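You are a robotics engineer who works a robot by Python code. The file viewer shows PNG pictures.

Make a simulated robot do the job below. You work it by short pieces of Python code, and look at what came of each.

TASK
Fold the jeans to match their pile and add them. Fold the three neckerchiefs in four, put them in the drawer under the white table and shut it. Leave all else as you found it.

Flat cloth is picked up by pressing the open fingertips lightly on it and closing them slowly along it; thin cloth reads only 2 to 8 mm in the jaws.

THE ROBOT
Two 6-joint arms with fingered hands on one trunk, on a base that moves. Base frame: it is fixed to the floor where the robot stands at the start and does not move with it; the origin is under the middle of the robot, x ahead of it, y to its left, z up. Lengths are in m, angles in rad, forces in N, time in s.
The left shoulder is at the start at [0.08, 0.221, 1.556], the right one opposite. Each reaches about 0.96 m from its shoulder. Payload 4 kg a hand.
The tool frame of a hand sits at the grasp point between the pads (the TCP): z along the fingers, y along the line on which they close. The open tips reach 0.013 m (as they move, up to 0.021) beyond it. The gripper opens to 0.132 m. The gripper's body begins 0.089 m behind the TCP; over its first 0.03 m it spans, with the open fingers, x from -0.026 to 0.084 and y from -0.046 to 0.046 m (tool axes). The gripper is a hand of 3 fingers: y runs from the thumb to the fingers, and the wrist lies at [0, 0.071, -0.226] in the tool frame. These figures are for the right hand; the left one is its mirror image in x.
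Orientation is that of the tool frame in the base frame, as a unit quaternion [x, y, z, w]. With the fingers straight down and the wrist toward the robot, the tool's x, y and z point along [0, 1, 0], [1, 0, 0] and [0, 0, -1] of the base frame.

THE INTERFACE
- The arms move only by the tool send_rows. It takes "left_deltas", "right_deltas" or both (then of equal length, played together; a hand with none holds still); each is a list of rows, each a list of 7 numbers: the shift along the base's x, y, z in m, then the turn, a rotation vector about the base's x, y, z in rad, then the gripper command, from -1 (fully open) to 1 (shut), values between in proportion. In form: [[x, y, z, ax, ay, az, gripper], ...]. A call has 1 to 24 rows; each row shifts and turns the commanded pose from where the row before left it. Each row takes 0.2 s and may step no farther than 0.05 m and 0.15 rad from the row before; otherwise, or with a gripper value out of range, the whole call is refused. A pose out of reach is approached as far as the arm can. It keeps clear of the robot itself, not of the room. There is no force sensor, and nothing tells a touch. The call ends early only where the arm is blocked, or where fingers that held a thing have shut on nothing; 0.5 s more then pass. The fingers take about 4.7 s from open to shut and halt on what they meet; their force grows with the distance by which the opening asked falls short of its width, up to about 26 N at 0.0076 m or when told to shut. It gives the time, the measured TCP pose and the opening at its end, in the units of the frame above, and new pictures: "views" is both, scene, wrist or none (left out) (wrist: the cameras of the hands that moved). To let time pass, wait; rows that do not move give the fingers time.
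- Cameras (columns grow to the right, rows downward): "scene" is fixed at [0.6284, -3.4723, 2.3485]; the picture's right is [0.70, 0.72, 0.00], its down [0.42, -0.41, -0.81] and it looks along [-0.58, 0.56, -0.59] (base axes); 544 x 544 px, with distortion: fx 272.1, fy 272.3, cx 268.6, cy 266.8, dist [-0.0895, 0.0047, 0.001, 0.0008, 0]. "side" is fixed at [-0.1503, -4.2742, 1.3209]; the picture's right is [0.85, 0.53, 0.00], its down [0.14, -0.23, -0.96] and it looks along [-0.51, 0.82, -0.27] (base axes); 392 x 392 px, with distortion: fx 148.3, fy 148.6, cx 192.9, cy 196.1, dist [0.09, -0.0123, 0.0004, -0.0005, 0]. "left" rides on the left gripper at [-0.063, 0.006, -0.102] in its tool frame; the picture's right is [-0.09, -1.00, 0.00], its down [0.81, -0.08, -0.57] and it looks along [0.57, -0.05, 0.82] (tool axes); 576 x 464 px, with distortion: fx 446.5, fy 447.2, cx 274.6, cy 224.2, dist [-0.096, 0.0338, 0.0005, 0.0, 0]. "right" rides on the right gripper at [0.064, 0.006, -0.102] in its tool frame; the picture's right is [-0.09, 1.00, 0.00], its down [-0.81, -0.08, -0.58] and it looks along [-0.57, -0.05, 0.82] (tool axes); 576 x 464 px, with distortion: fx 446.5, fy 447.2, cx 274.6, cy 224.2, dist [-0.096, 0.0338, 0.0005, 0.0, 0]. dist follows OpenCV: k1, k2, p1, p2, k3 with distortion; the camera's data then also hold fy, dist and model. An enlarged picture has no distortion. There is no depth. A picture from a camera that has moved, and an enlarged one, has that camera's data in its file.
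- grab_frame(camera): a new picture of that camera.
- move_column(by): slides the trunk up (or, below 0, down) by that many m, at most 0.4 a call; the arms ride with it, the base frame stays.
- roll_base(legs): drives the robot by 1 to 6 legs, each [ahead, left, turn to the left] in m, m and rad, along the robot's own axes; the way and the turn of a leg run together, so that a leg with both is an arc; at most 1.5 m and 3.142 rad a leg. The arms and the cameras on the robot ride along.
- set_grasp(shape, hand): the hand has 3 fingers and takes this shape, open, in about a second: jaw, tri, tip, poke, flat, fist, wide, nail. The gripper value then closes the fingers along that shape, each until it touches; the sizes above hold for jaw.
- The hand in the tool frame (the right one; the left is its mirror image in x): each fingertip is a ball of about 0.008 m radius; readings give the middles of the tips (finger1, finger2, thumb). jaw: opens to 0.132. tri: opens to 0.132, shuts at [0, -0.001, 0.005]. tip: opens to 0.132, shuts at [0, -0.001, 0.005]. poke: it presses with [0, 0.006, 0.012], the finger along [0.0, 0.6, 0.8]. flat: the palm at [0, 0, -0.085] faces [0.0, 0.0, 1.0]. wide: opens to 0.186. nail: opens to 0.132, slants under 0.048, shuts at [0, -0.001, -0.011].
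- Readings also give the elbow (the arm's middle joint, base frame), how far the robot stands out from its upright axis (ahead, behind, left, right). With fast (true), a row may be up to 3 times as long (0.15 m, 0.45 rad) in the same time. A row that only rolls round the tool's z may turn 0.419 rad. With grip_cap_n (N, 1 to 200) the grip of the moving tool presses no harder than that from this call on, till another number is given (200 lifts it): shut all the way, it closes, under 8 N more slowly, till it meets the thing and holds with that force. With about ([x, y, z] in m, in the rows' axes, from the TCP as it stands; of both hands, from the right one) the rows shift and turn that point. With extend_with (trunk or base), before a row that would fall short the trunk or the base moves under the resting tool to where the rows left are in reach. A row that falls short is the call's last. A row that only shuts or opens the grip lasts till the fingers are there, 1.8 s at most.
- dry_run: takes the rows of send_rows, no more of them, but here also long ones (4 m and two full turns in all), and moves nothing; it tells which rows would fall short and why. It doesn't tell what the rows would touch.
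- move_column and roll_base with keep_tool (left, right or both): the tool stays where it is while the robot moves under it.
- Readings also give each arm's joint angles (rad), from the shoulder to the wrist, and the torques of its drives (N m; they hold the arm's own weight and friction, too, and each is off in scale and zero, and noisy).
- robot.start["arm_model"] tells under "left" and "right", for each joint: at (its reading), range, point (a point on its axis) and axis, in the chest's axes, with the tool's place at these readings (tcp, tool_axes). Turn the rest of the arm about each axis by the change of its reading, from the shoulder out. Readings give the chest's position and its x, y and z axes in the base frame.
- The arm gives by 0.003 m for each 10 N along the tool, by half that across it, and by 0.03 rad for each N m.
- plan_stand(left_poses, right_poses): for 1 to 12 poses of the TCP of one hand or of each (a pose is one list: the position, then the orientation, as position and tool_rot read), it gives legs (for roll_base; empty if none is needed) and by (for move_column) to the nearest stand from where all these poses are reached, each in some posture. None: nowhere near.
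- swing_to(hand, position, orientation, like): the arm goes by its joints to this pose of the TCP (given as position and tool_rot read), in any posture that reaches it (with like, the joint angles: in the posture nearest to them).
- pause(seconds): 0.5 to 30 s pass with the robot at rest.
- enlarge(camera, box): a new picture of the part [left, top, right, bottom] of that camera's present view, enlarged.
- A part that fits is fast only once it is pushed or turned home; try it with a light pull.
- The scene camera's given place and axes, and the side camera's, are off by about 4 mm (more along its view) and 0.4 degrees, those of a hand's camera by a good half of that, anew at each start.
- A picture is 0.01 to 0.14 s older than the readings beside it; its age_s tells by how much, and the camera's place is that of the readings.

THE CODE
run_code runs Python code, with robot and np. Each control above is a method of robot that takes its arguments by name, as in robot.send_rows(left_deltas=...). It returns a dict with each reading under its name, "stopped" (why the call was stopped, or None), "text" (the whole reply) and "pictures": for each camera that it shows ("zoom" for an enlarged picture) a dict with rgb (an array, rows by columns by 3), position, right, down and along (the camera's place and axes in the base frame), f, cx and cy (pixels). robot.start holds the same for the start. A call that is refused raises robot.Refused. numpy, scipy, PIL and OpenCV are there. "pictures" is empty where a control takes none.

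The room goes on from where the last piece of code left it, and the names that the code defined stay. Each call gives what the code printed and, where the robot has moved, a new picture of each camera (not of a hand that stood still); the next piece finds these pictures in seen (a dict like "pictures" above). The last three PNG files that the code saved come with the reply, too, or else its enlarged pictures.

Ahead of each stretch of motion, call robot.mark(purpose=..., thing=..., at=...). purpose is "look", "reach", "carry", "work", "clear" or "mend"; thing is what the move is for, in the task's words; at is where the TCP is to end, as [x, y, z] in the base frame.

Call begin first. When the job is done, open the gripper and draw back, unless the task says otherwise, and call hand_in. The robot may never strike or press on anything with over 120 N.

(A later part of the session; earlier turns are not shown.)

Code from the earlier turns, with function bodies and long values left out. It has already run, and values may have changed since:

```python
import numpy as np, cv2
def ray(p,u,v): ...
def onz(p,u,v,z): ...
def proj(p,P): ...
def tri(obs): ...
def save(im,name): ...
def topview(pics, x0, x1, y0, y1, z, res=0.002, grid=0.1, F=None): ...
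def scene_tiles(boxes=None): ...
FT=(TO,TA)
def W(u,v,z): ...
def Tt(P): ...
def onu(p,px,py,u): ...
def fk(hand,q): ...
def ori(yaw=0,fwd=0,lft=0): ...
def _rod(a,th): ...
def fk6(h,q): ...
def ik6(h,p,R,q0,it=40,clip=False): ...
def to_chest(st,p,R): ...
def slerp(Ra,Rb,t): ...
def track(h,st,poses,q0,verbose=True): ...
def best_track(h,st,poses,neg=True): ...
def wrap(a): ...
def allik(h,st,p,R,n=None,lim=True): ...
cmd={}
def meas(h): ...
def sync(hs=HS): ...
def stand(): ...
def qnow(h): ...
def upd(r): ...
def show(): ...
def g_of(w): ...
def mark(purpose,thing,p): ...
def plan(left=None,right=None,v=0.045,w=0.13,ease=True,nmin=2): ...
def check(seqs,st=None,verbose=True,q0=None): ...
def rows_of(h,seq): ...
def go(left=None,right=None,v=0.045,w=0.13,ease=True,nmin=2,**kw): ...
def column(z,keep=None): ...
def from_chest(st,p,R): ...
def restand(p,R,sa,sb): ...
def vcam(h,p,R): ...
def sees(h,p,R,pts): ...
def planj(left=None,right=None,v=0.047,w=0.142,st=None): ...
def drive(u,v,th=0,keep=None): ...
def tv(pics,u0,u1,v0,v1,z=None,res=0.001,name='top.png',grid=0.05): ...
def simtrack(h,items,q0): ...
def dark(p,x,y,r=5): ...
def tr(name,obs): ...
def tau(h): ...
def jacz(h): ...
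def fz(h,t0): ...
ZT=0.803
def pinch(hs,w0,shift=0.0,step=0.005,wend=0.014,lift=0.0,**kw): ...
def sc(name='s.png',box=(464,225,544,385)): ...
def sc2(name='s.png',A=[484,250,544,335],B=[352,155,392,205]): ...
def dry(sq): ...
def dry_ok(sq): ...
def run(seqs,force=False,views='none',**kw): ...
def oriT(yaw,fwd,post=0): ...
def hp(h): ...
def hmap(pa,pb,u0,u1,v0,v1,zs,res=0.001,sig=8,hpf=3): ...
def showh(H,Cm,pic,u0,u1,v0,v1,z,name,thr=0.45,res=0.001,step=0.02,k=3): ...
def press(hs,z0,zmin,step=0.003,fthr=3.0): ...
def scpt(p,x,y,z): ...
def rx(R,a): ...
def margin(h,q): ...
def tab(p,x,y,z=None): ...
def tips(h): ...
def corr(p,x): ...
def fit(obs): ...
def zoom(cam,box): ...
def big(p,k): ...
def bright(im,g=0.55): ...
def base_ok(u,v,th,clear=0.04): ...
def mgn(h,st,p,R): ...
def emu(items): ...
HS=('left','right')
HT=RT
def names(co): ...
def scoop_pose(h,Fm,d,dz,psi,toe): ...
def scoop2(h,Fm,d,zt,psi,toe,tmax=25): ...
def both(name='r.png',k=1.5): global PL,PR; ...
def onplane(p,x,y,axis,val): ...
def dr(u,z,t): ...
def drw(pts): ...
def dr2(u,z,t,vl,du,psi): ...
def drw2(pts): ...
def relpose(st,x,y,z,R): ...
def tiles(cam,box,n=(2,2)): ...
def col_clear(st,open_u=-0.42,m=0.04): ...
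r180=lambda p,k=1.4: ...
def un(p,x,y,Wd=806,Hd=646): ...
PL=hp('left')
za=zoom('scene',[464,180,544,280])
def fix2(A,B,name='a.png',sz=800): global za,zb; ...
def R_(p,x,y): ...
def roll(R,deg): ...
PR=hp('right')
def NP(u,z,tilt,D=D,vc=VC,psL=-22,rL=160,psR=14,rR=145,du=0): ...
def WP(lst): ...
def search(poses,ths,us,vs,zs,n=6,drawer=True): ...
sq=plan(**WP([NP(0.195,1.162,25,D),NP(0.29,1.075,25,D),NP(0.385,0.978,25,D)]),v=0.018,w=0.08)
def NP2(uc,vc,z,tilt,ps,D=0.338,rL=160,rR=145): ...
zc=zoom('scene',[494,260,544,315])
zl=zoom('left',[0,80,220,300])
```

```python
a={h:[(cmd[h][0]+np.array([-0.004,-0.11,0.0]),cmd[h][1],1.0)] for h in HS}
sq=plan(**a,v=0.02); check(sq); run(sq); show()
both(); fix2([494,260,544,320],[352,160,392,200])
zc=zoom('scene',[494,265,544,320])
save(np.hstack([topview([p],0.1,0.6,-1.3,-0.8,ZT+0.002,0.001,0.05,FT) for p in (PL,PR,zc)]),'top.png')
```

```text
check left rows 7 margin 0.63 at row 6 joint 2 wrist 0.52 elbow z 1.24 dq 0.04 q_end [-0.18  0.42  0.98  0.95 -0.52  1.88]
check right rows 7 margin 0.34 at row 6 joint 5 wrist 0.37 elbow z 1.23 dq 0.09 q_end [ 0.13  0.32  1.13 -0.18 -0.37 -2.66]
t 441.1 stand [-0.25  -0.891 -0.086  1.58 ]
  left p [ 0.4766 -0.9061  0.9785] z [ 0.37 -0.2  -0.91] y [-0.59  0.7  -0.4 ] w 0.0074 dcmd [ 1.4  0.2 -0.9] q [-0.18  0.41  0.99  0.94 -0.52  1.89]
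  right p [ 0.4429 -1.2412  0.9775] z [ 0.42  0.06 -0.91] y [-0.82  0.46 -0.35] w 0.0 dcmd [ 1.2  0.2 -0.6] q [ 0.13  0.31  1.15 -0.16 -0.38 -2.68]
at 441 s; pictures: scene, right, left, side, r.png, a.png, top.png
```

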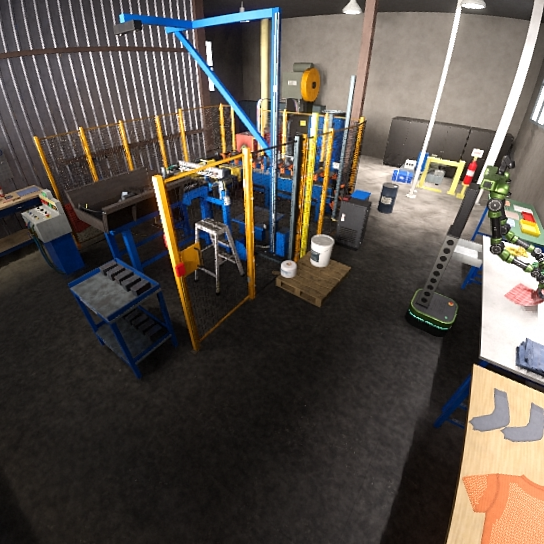

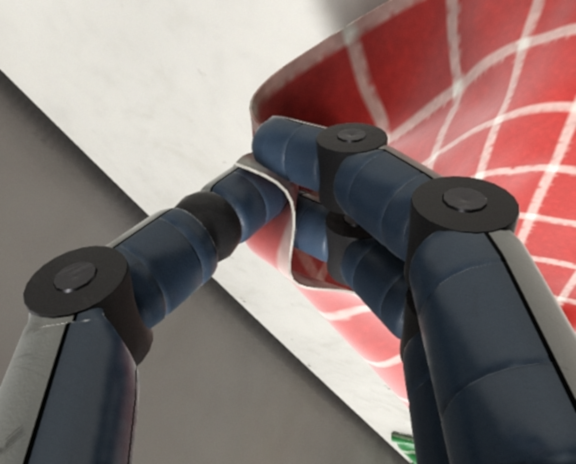

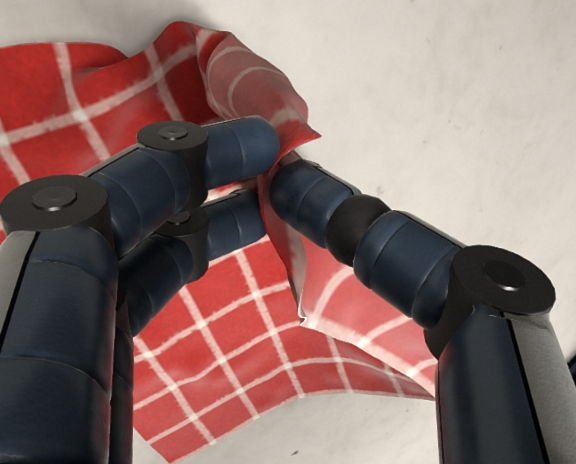

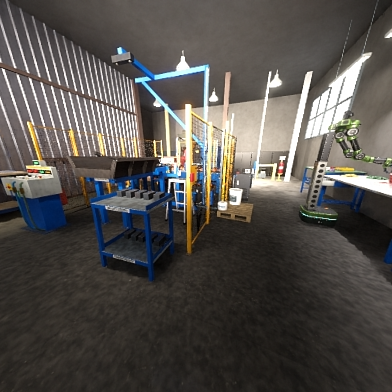

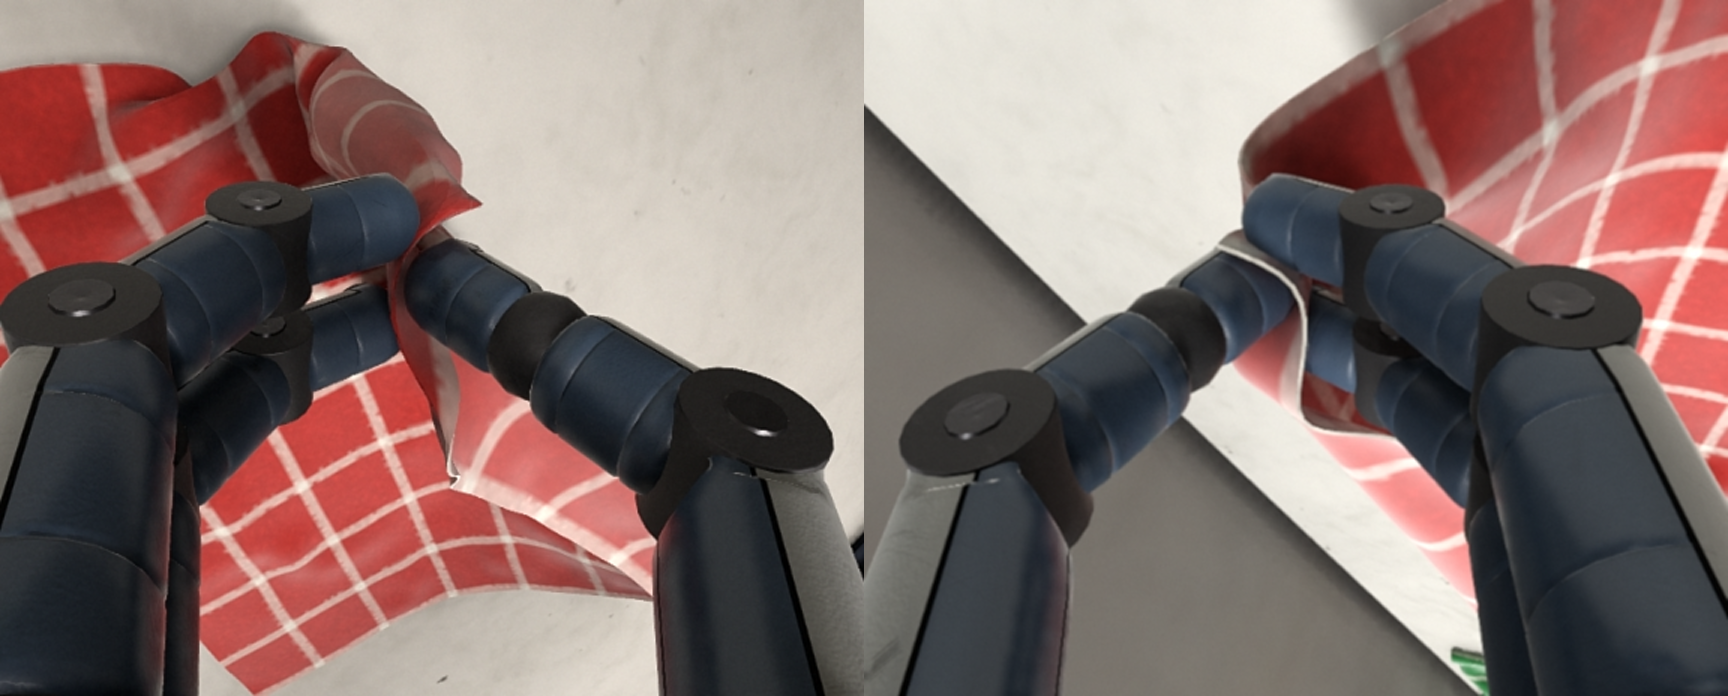

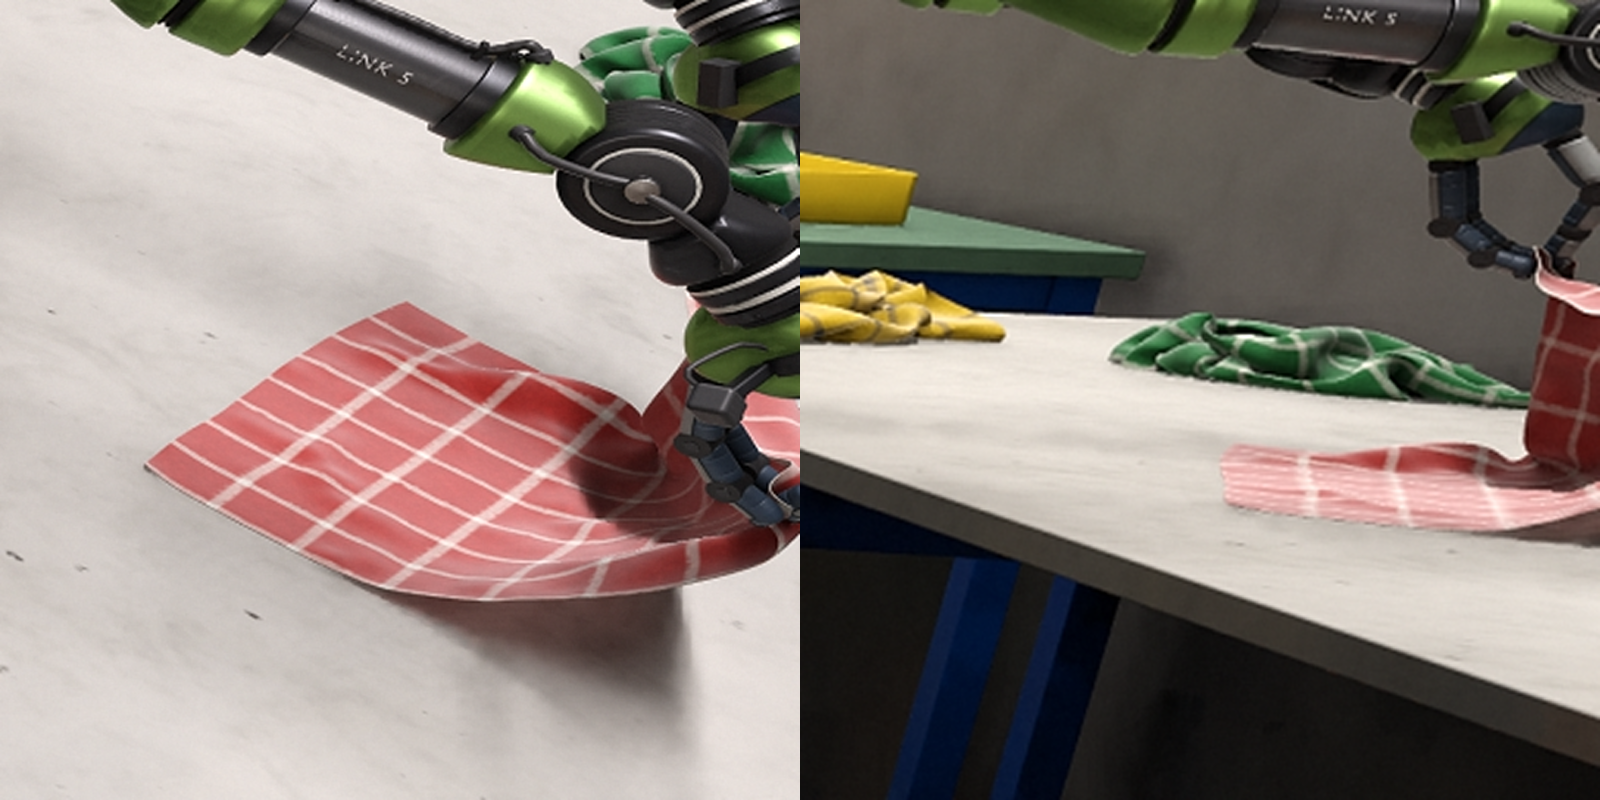

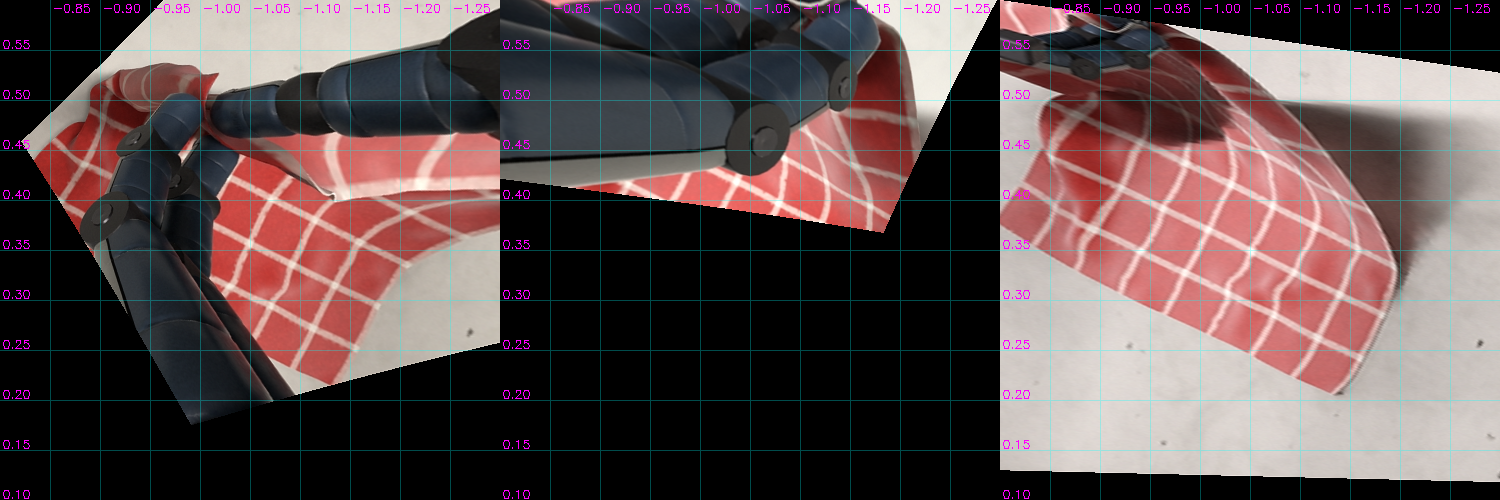

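```python
cR=tab(PL,168,463,ZT+0.001); cRs=tab(za,147,466,ZT+0.001); cLs=tab(za,408,302,ZT+0.001); print(cR,cRs,cLs,np.linalg.norm(cRs-cLs))
off=(cR-cRs); cL=cLs+off*0.7; cR2=cRs+off*0.7
l=(cL-cR2); side=np.linalg.norm(l); l/=side; ps1=np.degrees(np.arctan2(-l[0],l[1])); d=np.array([l[1],-l[0],0]); c0=(cL+cR2)/2; print(side,ps1,c0)
def FP(s,z,tilt,sl=None,D=0.338):
    q=c0+s*d; r=NP2(q[0],q[1],z,tilt,ps1,D)
    if sl is not None: r['left']=(r['left'][0]+(sl-s)*d,r['left'][1],1.0)
    return r
sq=plan(**WP([FP(0.195,0.972,28,sl=0.165),FP(0.135,0.962,27),FP(0.075,0.925,26),FP(0.04,0.875,25),FP(0.03,0.85,25)]),v=0.018,w=0.08); check(sq); run(sq); show()
both(); fix2([494,260,544,320],[352,160,392,200])
zc=zoom('scene',[494,265,544,320])
save(np.hstack([topview([p],0.1,0.6,-1.25,-0.7,ZT+0.002,0.001,0.05,FT) for p in (PL,PR,zc)]),'top.png')
```

```text
[ 0.21387083 -1.13053145  0.804     ] [ 0.20715492 -1.13461547  0.804     ] [ 0.38137633 -0.79300956  0.804     ] 0.38346798244292635
0.38346798244292635 -27.021901661971654 [ 0.29896676 -0.9609537   0.804     ]
check left rows 18 margin -1.00 at row 4 joint 2 wrist 0.56 elbow z 1.26 dq 0.36 q_end [ 0.06  0.65  0.11  1.58 -0.9   0.71]
check right rows 18 margin 0.41 at row 14 joint 1 wrist 0.39 elbow z 1.20 dq 0.27 q_end [-0.3  -0.07  1.22 -1.28 -0.78 -1.18]
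check left rows 18 margin -1.00 at row 4 joint 2 wrist 0.56 elbow z 1.26 dq 0.36 q_end [ 0.06  0.65  0.11  1.58 -0.9   0.71]
check right rows 18 margin 0.41 at row 14 joint 1 wrist 0.39 elbow z 1.20 dq 0.27 q_end [-0.3  -0.07  1.22 -1.28 -0.78 -1.18]
Traceback (most recent call last):
  File "code176", line 8, in <module>
    sq=plan(**WP([FP(0.195,0.972,28,sl=0.165),FP(0.135,0.962,27),FP(0.075,0.925,26),FP(0.04,0.875,25),FP(0.03,0.85,25)]),v=0.018,w=0.08); check(sq); run(sq); show()
                                                                                                                                                     ~~~^^^^
  File "code30", line 10, in run
    check(seqs); raise RuntimeError('path outside limits')
                 ^^^^^^^^^^^^^^^^^^^^^^^^^^^^^^^^^^^^^^^^^
RuntimeError: path outside limits
at 441 s; pictures: none, as the robot has not moved
```

```python
st=stand()
for psL,tl in ((-27,25),(-15,25),(-5,25),(-15,18),(-27,18),(0,18)):
    R=roll(HT('left',psL,tl,0),113-psL)
    print(psL,tl,[float(np.round(mgn('left',st,c0+s*d+l*0.169+[0,0,z-c0[2]],R)[0],2)) for s,z in ((0.165,0.972),(0.135,0.962),(0.075,0.925),(0.04,0.875),(0.018,0.826))])
```

```text
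-27 25 [0.11, 0.36, 0.53, 0.41, -0.01]
-15 25 [0.22, 0.43, 0.59, 0.48, 0.17]
-5 25 [0.26, 0.46, 0.62, 0.51, 0.24]
-15 18 [-0.02, 0.32, 0.53, 0.43, 0.12]
-27 18 [-9.0, 0.26, 0.49, 0.38, -0.04]
0 18 [0.05, 0.35, 0.56, 0.47, 0.2]
at 441 s; pictures: none, as the robot has not moved
```

```python
def FP(s,z,tilt,sl=None,D=0.338,dl=0):
    q=c0+s*d+dl*l; q[2]=z; ql=q+l*D/2+((sl-s)*d if sl is not None else 0)
    return {'left':(ql,roll(HT('left',-8,tilt,0),121),1.0),'right':(q-l*D/2,roll(HT('right',ps1+14,tilt,0),145),1.0)}
sq=plan(**WP([FP(0.195,0.972,28,sl=0.162),FP(0.135,0.962,27),FP(0.075,0.925,26),FP(0.04,0.875,25),FP(0.03,0.85,25)]),v=0.018,w=0.08); check(sq); run(sq); show()
both(); fix2([494,260,544,320],[352,160,392,200])
zc=zoom('scene',[494,265,544,320])
save(np.hstack([topview([p],0.1,0.6,-1.25,-0.7,ZT+0.002,0.001,0.05,FT) for p in (PL,PR,zc)]),'top.png')
```

```text
check left rows 19 margin 0.33 at row 5 joint 2 wrist 0.53 elbow z 1.23 dq 0.12 q_end [-0.07  0.33  0.73  1.26 -0.61  1.06]
check right rows 19 margin 0.41 at row 15 joint 1 wrist 0.39 elbow z 1.20 dq 0.25 q_end [-0.3  -0.07  1.22 -1.28 -0.78 -1.18]
t 445.6 stand [-0.25  -0.891 -0.086  1.58 ]
  left p [ 0.4038 -0.8226  0.8492] z [ 0.42 -0.06 -0.91] y [-0.34  0.91 -0.22] w 0.0074 dcmd [ 1.3  1.4 -0.8] q [-0.07  0.33  0.73  1.25 -0.61  1.06]
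  right p [ 0.25   -1.1234  0.8495] z [ 0.41 -0.09 -0.91] y [-0.59  0.73 -0.35] w 0.0 dcmd [ 1.1  1.7 -0.5] q [-0.3  -0.07  1.23 -1.28 -0.78 -1.17]
at 446 s; pictures: scene, right, left, side, r.png, a.png, top.png
```

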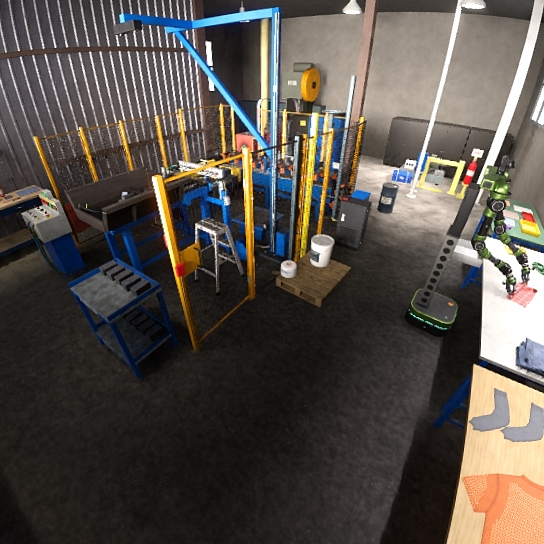

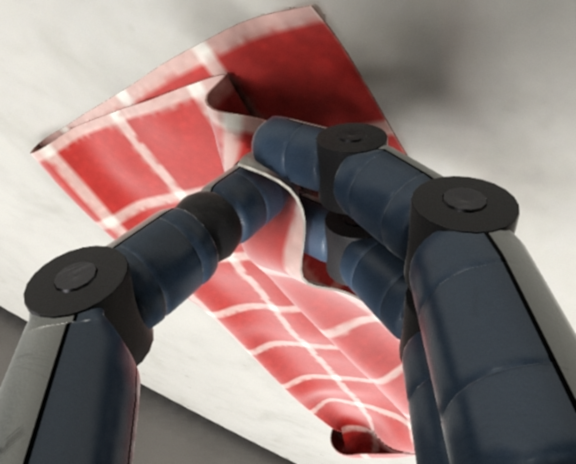

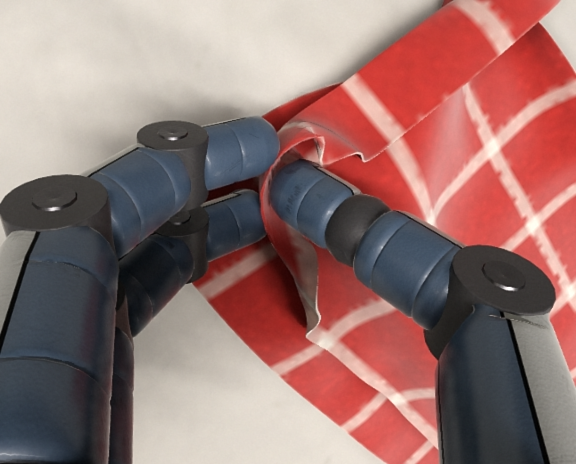

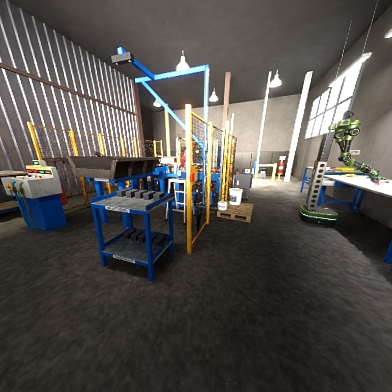

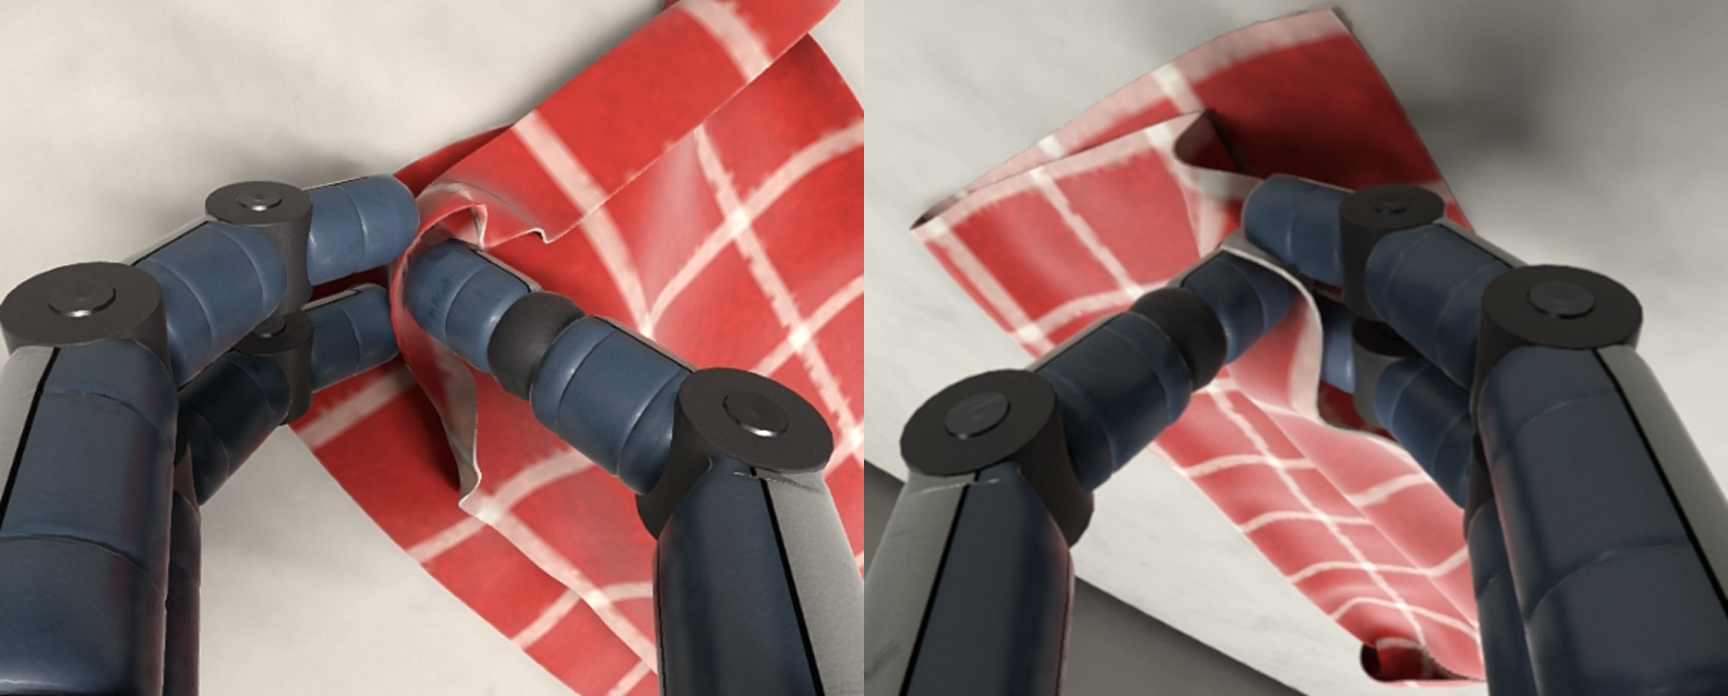

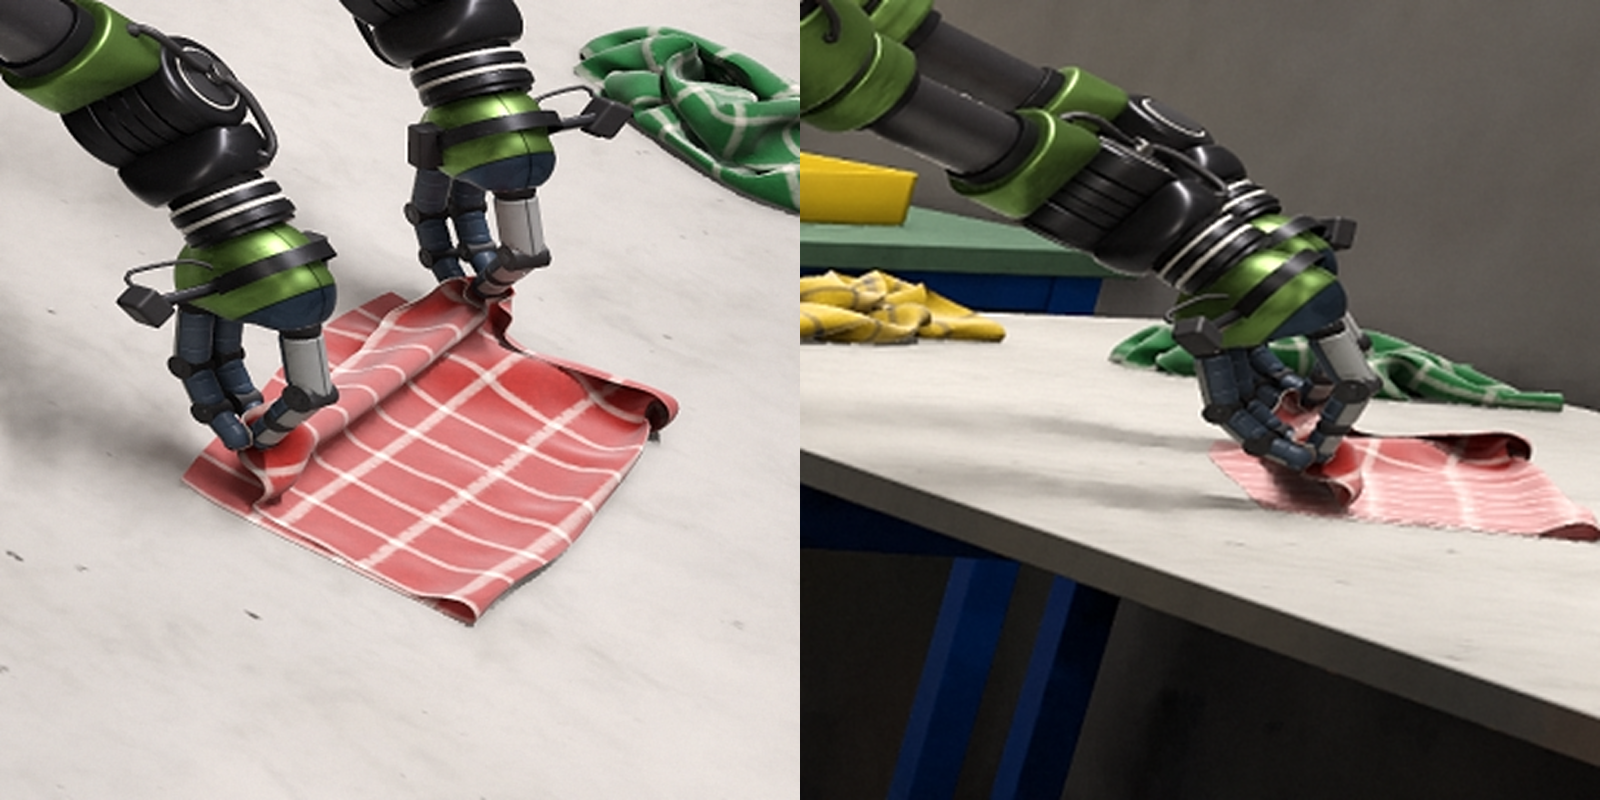

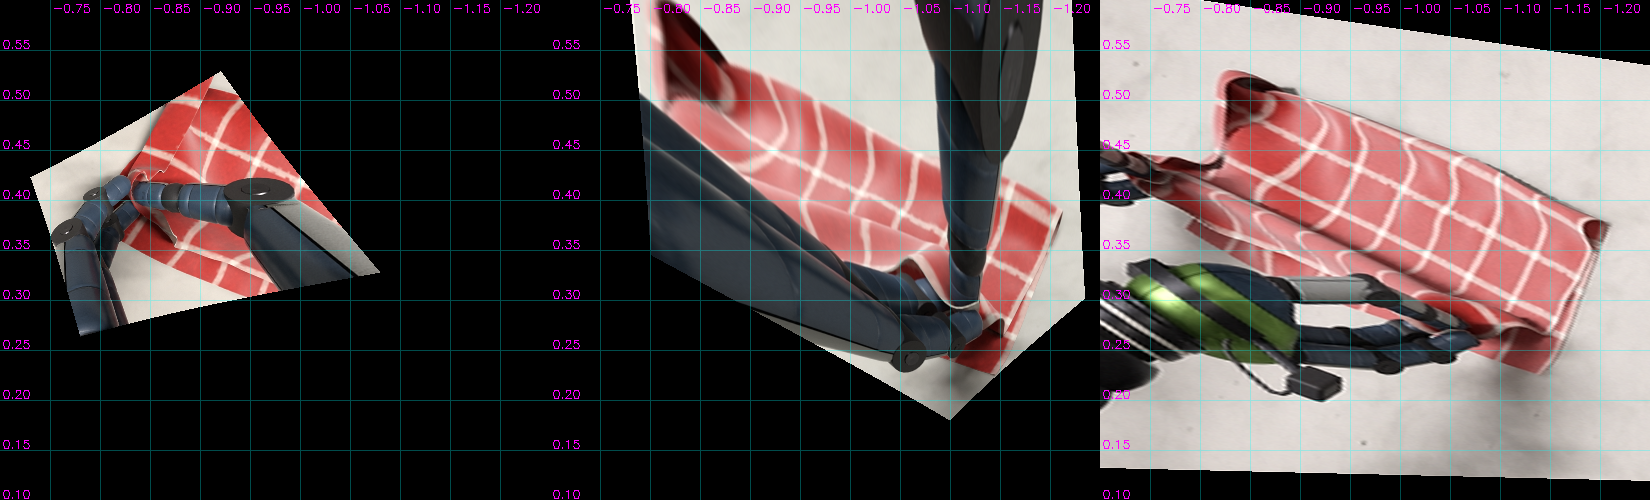

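```python
cRs=tab(za,182,482,ZT+0.001); cLs=tab(za,393,292,ZT+0.001); cR=tab(big(PR,1.5),1337-864,8,ZT+0.001); print(cRs,cLs,cR)
off=np.array([0.004,0.003,0]); cL=cLs+off; cR2=cRs+off
l=(cL-cR2); side=np.linalg.norm(l); l/=side; ps1=np.degrees(np.arctan2(-l[0],l[1])); d=np.array([l[1],-l[0],0]); c0=(cL+cR2)/2; print(side,ps1,c0)
st=stand()
for psL,tl,yw in ((-8,25,150),(-8,32,150),(0,25,160),(0,32,160),(-8,25,135)):
    R=roll(HT('left',psL,tl,0),yw-psL)
    print(psL,tl,yw,[(float(np.round(m[0],2)),None if m[1] is None else round(float(m[1][4]),2)) for m in [mgn('left',st,c0+s*d+l*0.169+[0,0,z-c0[2]],R) for s,z in ((0.20,0.955),(0.135,0.945),(0.075,0.915),(0.04,0.875),(0.018,0.826))]])
```

```text
[ 0.22659918 -1.14122889  0.804     ] [ 0.37330161 -0.78422872  0.804     ] [ 0.22558073 -1.14404844  0.804     ]
0.38596726500711026 -22.3392795304823 [ 0.3039504  -0.95972881  0.804     ]
-8 25 150 [(-9.0, None), (0.49, -0.22), (0.66, -0.23), (0.6, -0.18), (0.35, -0.22)]
-8 32 150 [(-9.0, None), (0.5, -0.13), (0.64, -0.15), (0.57, -0.2), (0.2, -0.37)]
0 25 160 [(-9.0, None), (0.02, -0.17), (-0.04, -0.16), (0.34, 0.06), (-0.11, -0.15)]
0 32 160 [(-9.0, None), (0.48, 0.08), (0.64, 0.07), (0.14, -0.14), (-0.12, -0.35)]
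-8 25 135 [(-9.0, None), (0.46, -0.4), (0.64, -0.42), (0.59, -0.38), (0.34, -0.37)]
at 446 s; pictures: none, as the robot has not moved
```

```python
def FP(s,z,tilt,D=0.338,ywL=152,psL=-15,dl=0,sl=None):
    q=c0+s*d+dl*l; q[2]=z; ql=q+l*D/2+((sl-s)*d if sl is not None else 0)
    return {'left':(ql,roll(HT('left',psL,tilt,0),ywL-psL),1.0),'right':(q-l*D/2,roll(HT('right',ps1+14,tilt,0),145),1.0)}
path=[FP(0.075,0.925,22),FP(0.14,0.962,20),FP(0.205,0.955,20),FP(0.14,0.945,20),FP(0.075,0.915,20),FP(0.035,0.865,20),FP(0.018,0.826,22)]
st=stand()
for s2 in [(-0.15,-0.9,-8),(-0.15,-0.85,-15),(-0.12,-0.85,-20),(-0.17,-0.88,-12),(-0.12,-0.92,-10)]:
    s2=(s2[0],s2[1],np.radians(s2[2]),1.58); out=[]
    for h in HS:
        o,w=track(h,s2,[cmd[h]]+[p[h][:2] for p in path],allik(h,s2,*cmd[h])[0],verbose=False); out.append((round(w,2),np.round([q[4] for q in o],2)))
    print(np.round(s2,2),out)
```

```text
[-0.15 -0.9  -0.14  1.58] [(np.float64(0.3), array([-0.64, -0.37, -0.48, -0.39, -0.43, -0.38, -0.26, -0.18])), (np.float64(0.22), array([-0.89, -0.79, -0.82, -0.74, -0.78, -0.8 , -0.78, -0.76]))]
[-0.15 -0.85 -0.26  1.58] [(np.float64(0.08), array([-0.54, -0.33, -0.47, -0.39, -0.42, -0.35, -0.2 , -0.06])), (np.float64(0.26), array([-0.71, -0.67, -0.73, -0.66, -0.69, -0.68, -0.63, -0.59]))]
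[-0.12 -0.85 -0.35  1.58] [(np.float64(0.05), array([-0.54, -0.32, -0.49, -0.44, -0.44, -0.34, -0.18, -0.04])), (np.float64(0.24), array([-0.71, -0.67, -0.73, -0.66, -0.69, -0.68, -0.63, -0.59]))]
[-0.17 -0.88 -0.21  1.58] [(np.float64(0.25), array([-0.62, -0.35, -0.47, -0.37, -0.42, -0.37, -0.24, -0.15])), (np.float64(0.3), array([-0.8 , -0.74, -0.78, -0.7 , -0.74, -0.74, -0.71, -0.68]))]
[-0.12 -0.92 -0.17  1.58] [(np.float64(0.3), array([-0.7 , -0.39, -0.52, -0.45, -0.47, -0.4 , -0.29, -0.24])), (np.float64(0.19), array([-1.  , -0.86, -0.87, -0.79, -0.83, -0.87, -0.87, -0.86]))]
at 446 s; pictures: none, as the robot has not moved
```

```python
mark('mend','red neckerchief',c0+0.2*d+[0,0,0.15])
drive(-0.14,-0.92,np.radians(-8),keep='both'); show()
sq=plan(**WP(path[:3]),v=0.02,w=0.1); check(sq); run(sq); show()
both(); fix2([494,260,544,320],[352,160,392,200])
```

```text
t 448.5 stand [-0.141 -0.92  -0.14   1.58 ]
  left p [ 0.4062 -0.8239  0.8497] z [ 0.41 -0.07 -0.91] y [-0.34  0.92 -0.22] w 0.0074 dcmd [0. 0. 0.] q [ 0.03 -0.06  1.25  1.11 -0.7   1.22]
  right p [ 0.2522 -1.1251  0.8497] z [ 0.41 -0.1  -0.91] y [-0.6   0.72 -0.35] w 0.0 dcmd [0. 0. 0.] q [-0.58 -0.28  1.42 -1.26 -0.97 -1.08]
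check left rows 15 margin 0.37 at row 12 joint 5 wrist 0.40 elbow z 1.20 dq 0.24 q_end [-0.11  0.27  1.16  0.38 -0.43  2.61]
check right rows 15 margin 0.21 at row 2 joint 1 wrist 0.78 elbow z 1.20 dq 0.08 q_end [-0.18  0.05  1.45 -0.79 -0.78 -1.9 ]
t 452.7 stand [-0.141 -0.92  -0.14   1.58 ]
  left p [ 0.5589 -0.8812  0.9545] z [ 0.33 -0.08 -0.94] y [-0.83  0.45 -0.33] w 0.0074 dcmd [ 1.1  0.1 -0.5] q [-0.12  0.26  1.18  0.35 -0.43  2.64]
  right p [ 0.4303 -1.1942  0.9546] z [ 0.34 -0.05 -0.94] y [-0.68  0.68 -0.28] w 0.0 dcmd [ 1.  -0.2 -0.4] q [-0.17  0.04  1.47 -0.79 -0.78 -1.9 ]
at 453 s; pictures: scene, right, left, side, r.png, a.png
```

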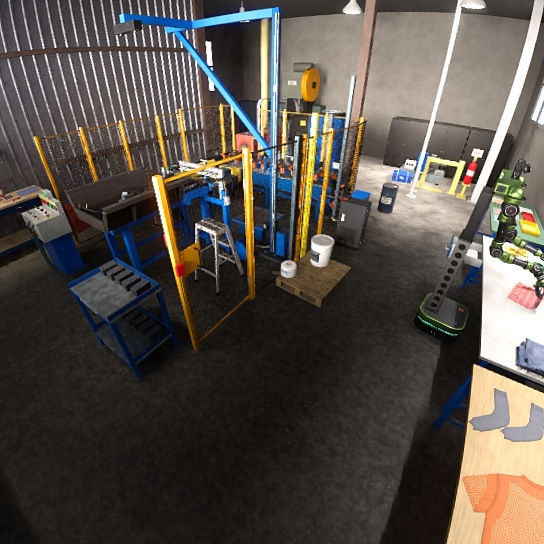

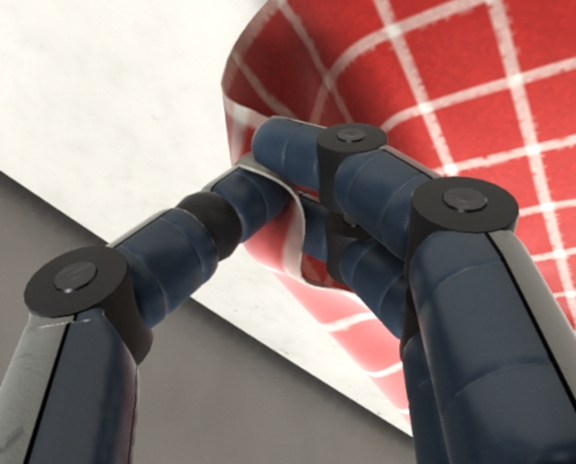

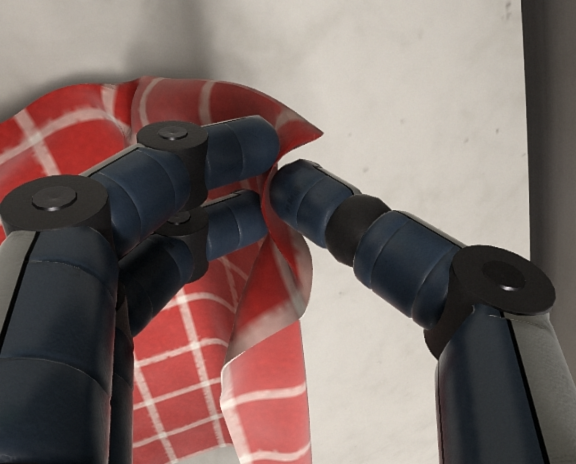

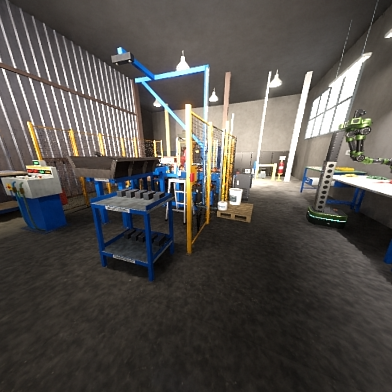

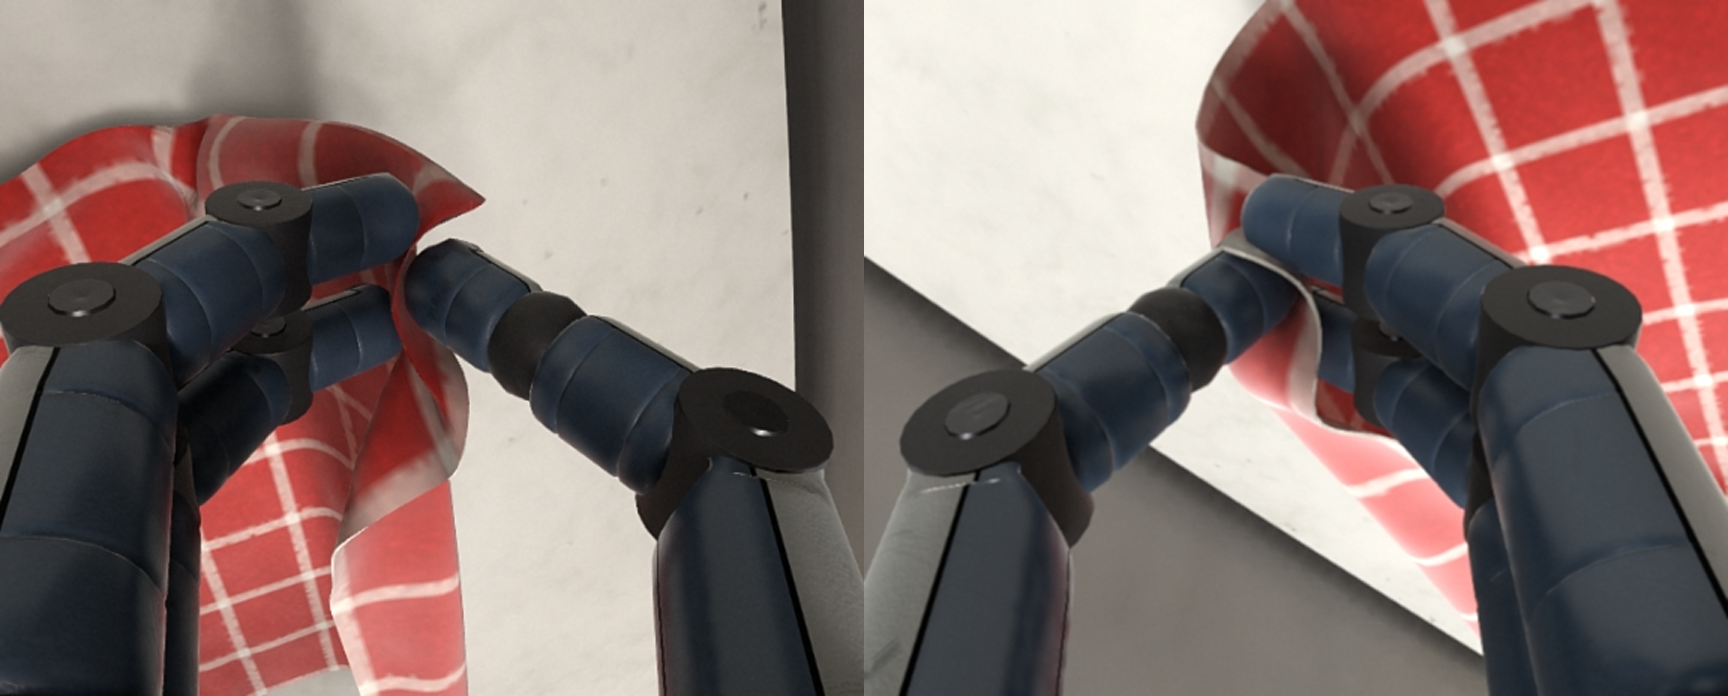

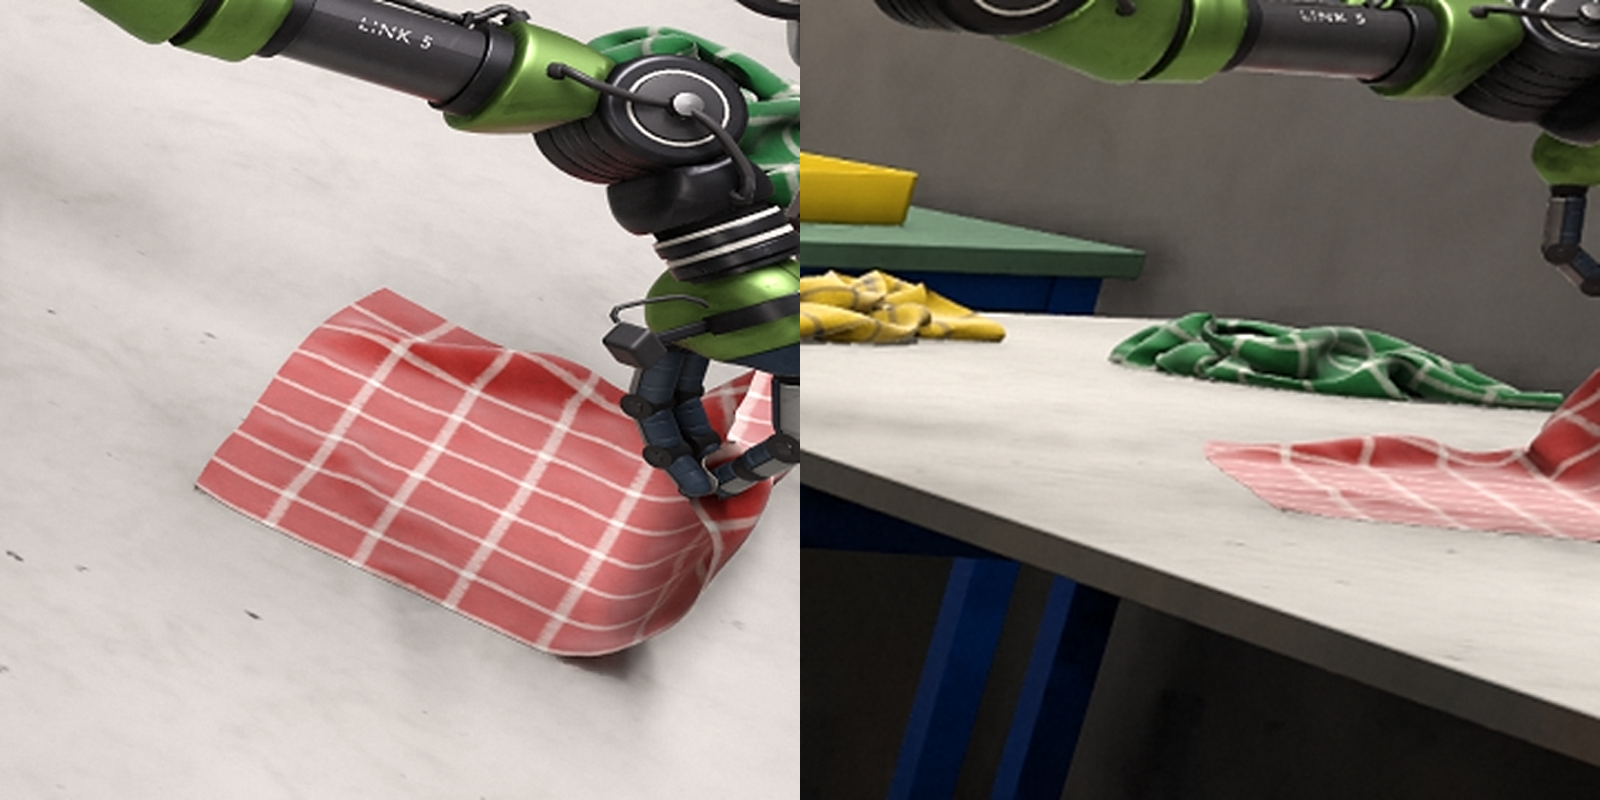

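```python
print(c0,ps1,d,l)
print(stand())
for h in ['left','right']: print(h, meas(h))
```

```text
[ 0.3039504  -0.95972881  0.804     ] -22.3392795304823 [ 0.92494936 -0.38009035  0.        ] [0.38009035 0.92494936 0.        ]
(np.float64(-0.14071765598361027), np.float64(-0.9199373844422665), np.float64(-0.1402364627549462), 1.5799)
left (array([ 0.5589433 , -0.88120469,  0.9545    ]), array([[-0.45392839, -0.82682706,  0.33212351],
       [-0.88741624,  0.45307827, -0.0849264 ],
       [-0.0802585 , -0.3332823 , -0.93940486]]))
right (array([ 0.43028428, -1.19420448,  0.9546    ]), array([[-0.65152872, -0.67602388,  0.34424125],
       [-0.7317832 ,  0.67968298, -0.05024336],
       [-0.20000921, -0.28464496, -0.9375359 ]]))
at 453 s; pictures: none, as the robot has not moved
```

```python
print(len(path))
for x in path: print({h:x[h][0].round(3) for h in x})
print(za['rgb'].shape)
save(za['rgb'],'za_old.png')
```

```text
7
{'left': array([ 0.438, -0.832,  0.925]), 'right': array([ 0.309, -1.145,  0.925])}
{'left': array([ 0.498, -0.857,  0.962]), 'right': array([ 0.369, -1.169,  0.962])}
{'left': array([ 0.558, -0.881,  0.955]), 'right': array([ 0.429, -1.194,  0.955])}
{'left': array([ 0.498, -0.857,  0.945]), 'right': array([ 0.369, -1.169,  0.945])}
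{'left': array([ 0.438, -0.832,  0.915]), 'right': array([ 0.309, -1.145,  0.915])}
{'left': array([ 0.401, -0.817,  0.865]), 'right': array([ 0.272, -1.129,  0.865])}
{'left': array([ 0.385, -0.81 ,  0.826]), 'right': array([ 0.256, -1.123,  0.826])}
(800, 800, 3)
at 453 s; pictures: za_old.png
```

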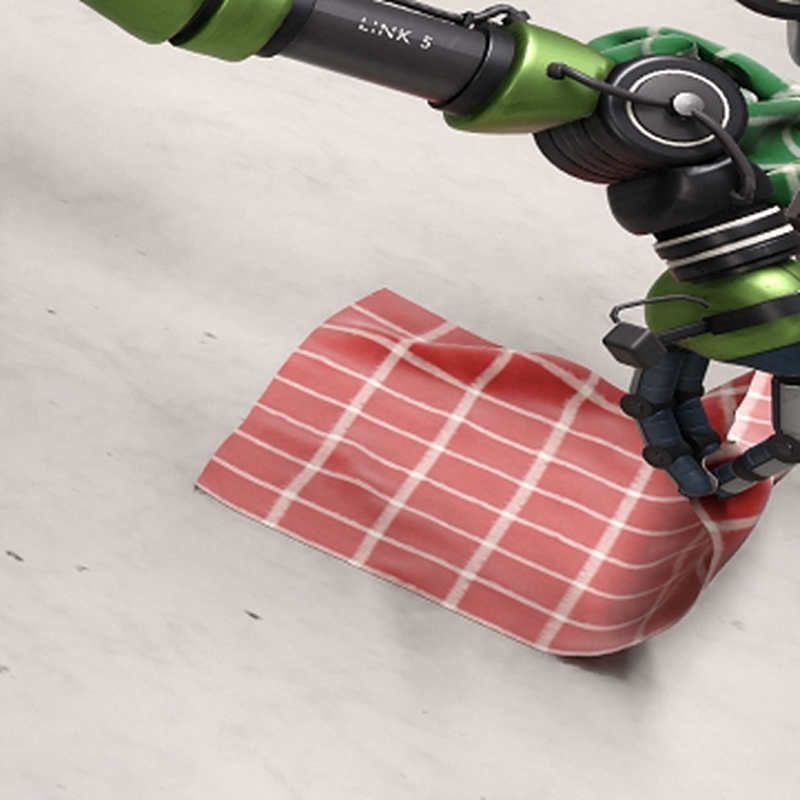

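```python
A=tab(za,196,487,ZT+0.001)+[0.004,0.003,0]; B=tab(za,385,288,ZT+0.001)+[0.004,0.003,0]
print(A,B,np.linalg.norm(A-B))
for px in [(273,525),(358,565),(450,606),(541,648),(455,325),(512,350),(598,372),(320,325)]:
    print(px,(tab(za,*px,ZT+0.001)+[0.004,0.003,0]).round(3))
both()
sc=robot.grab_frame(camera='scene')['pictures']['scene']
save(big(sc,1.5)['rgb'],'s.png')
save(topview([za],0.1,0.7,-1.35,-0.6,ZT,0.001,0.05,FT),'t.png')
```

```text
[ 0.23841452 -1.13904224  0.804     ] [ 0.37279449 -0.77857205  0.804     ] 0.3847034363644844
(273, 525) [ 0.28  -1.157  0.804]
(358, 565) [ 0.325 -1.174  0.804]
(450, 606) [ 0.372 -1.188  0.804]
(541, 648) [ 0.418 -1.204  0.804]
(455, 325) [ 0.411 -0.805  0.804]
(512, 350) [ 0.443 -0.818  0.804]
(598, 372) [ 0.492 -0.814  0.804]
(320, 325) [ 0.328 -0.863  0.804]
at 453 s; pictures: r.png, s.png, t.png
```

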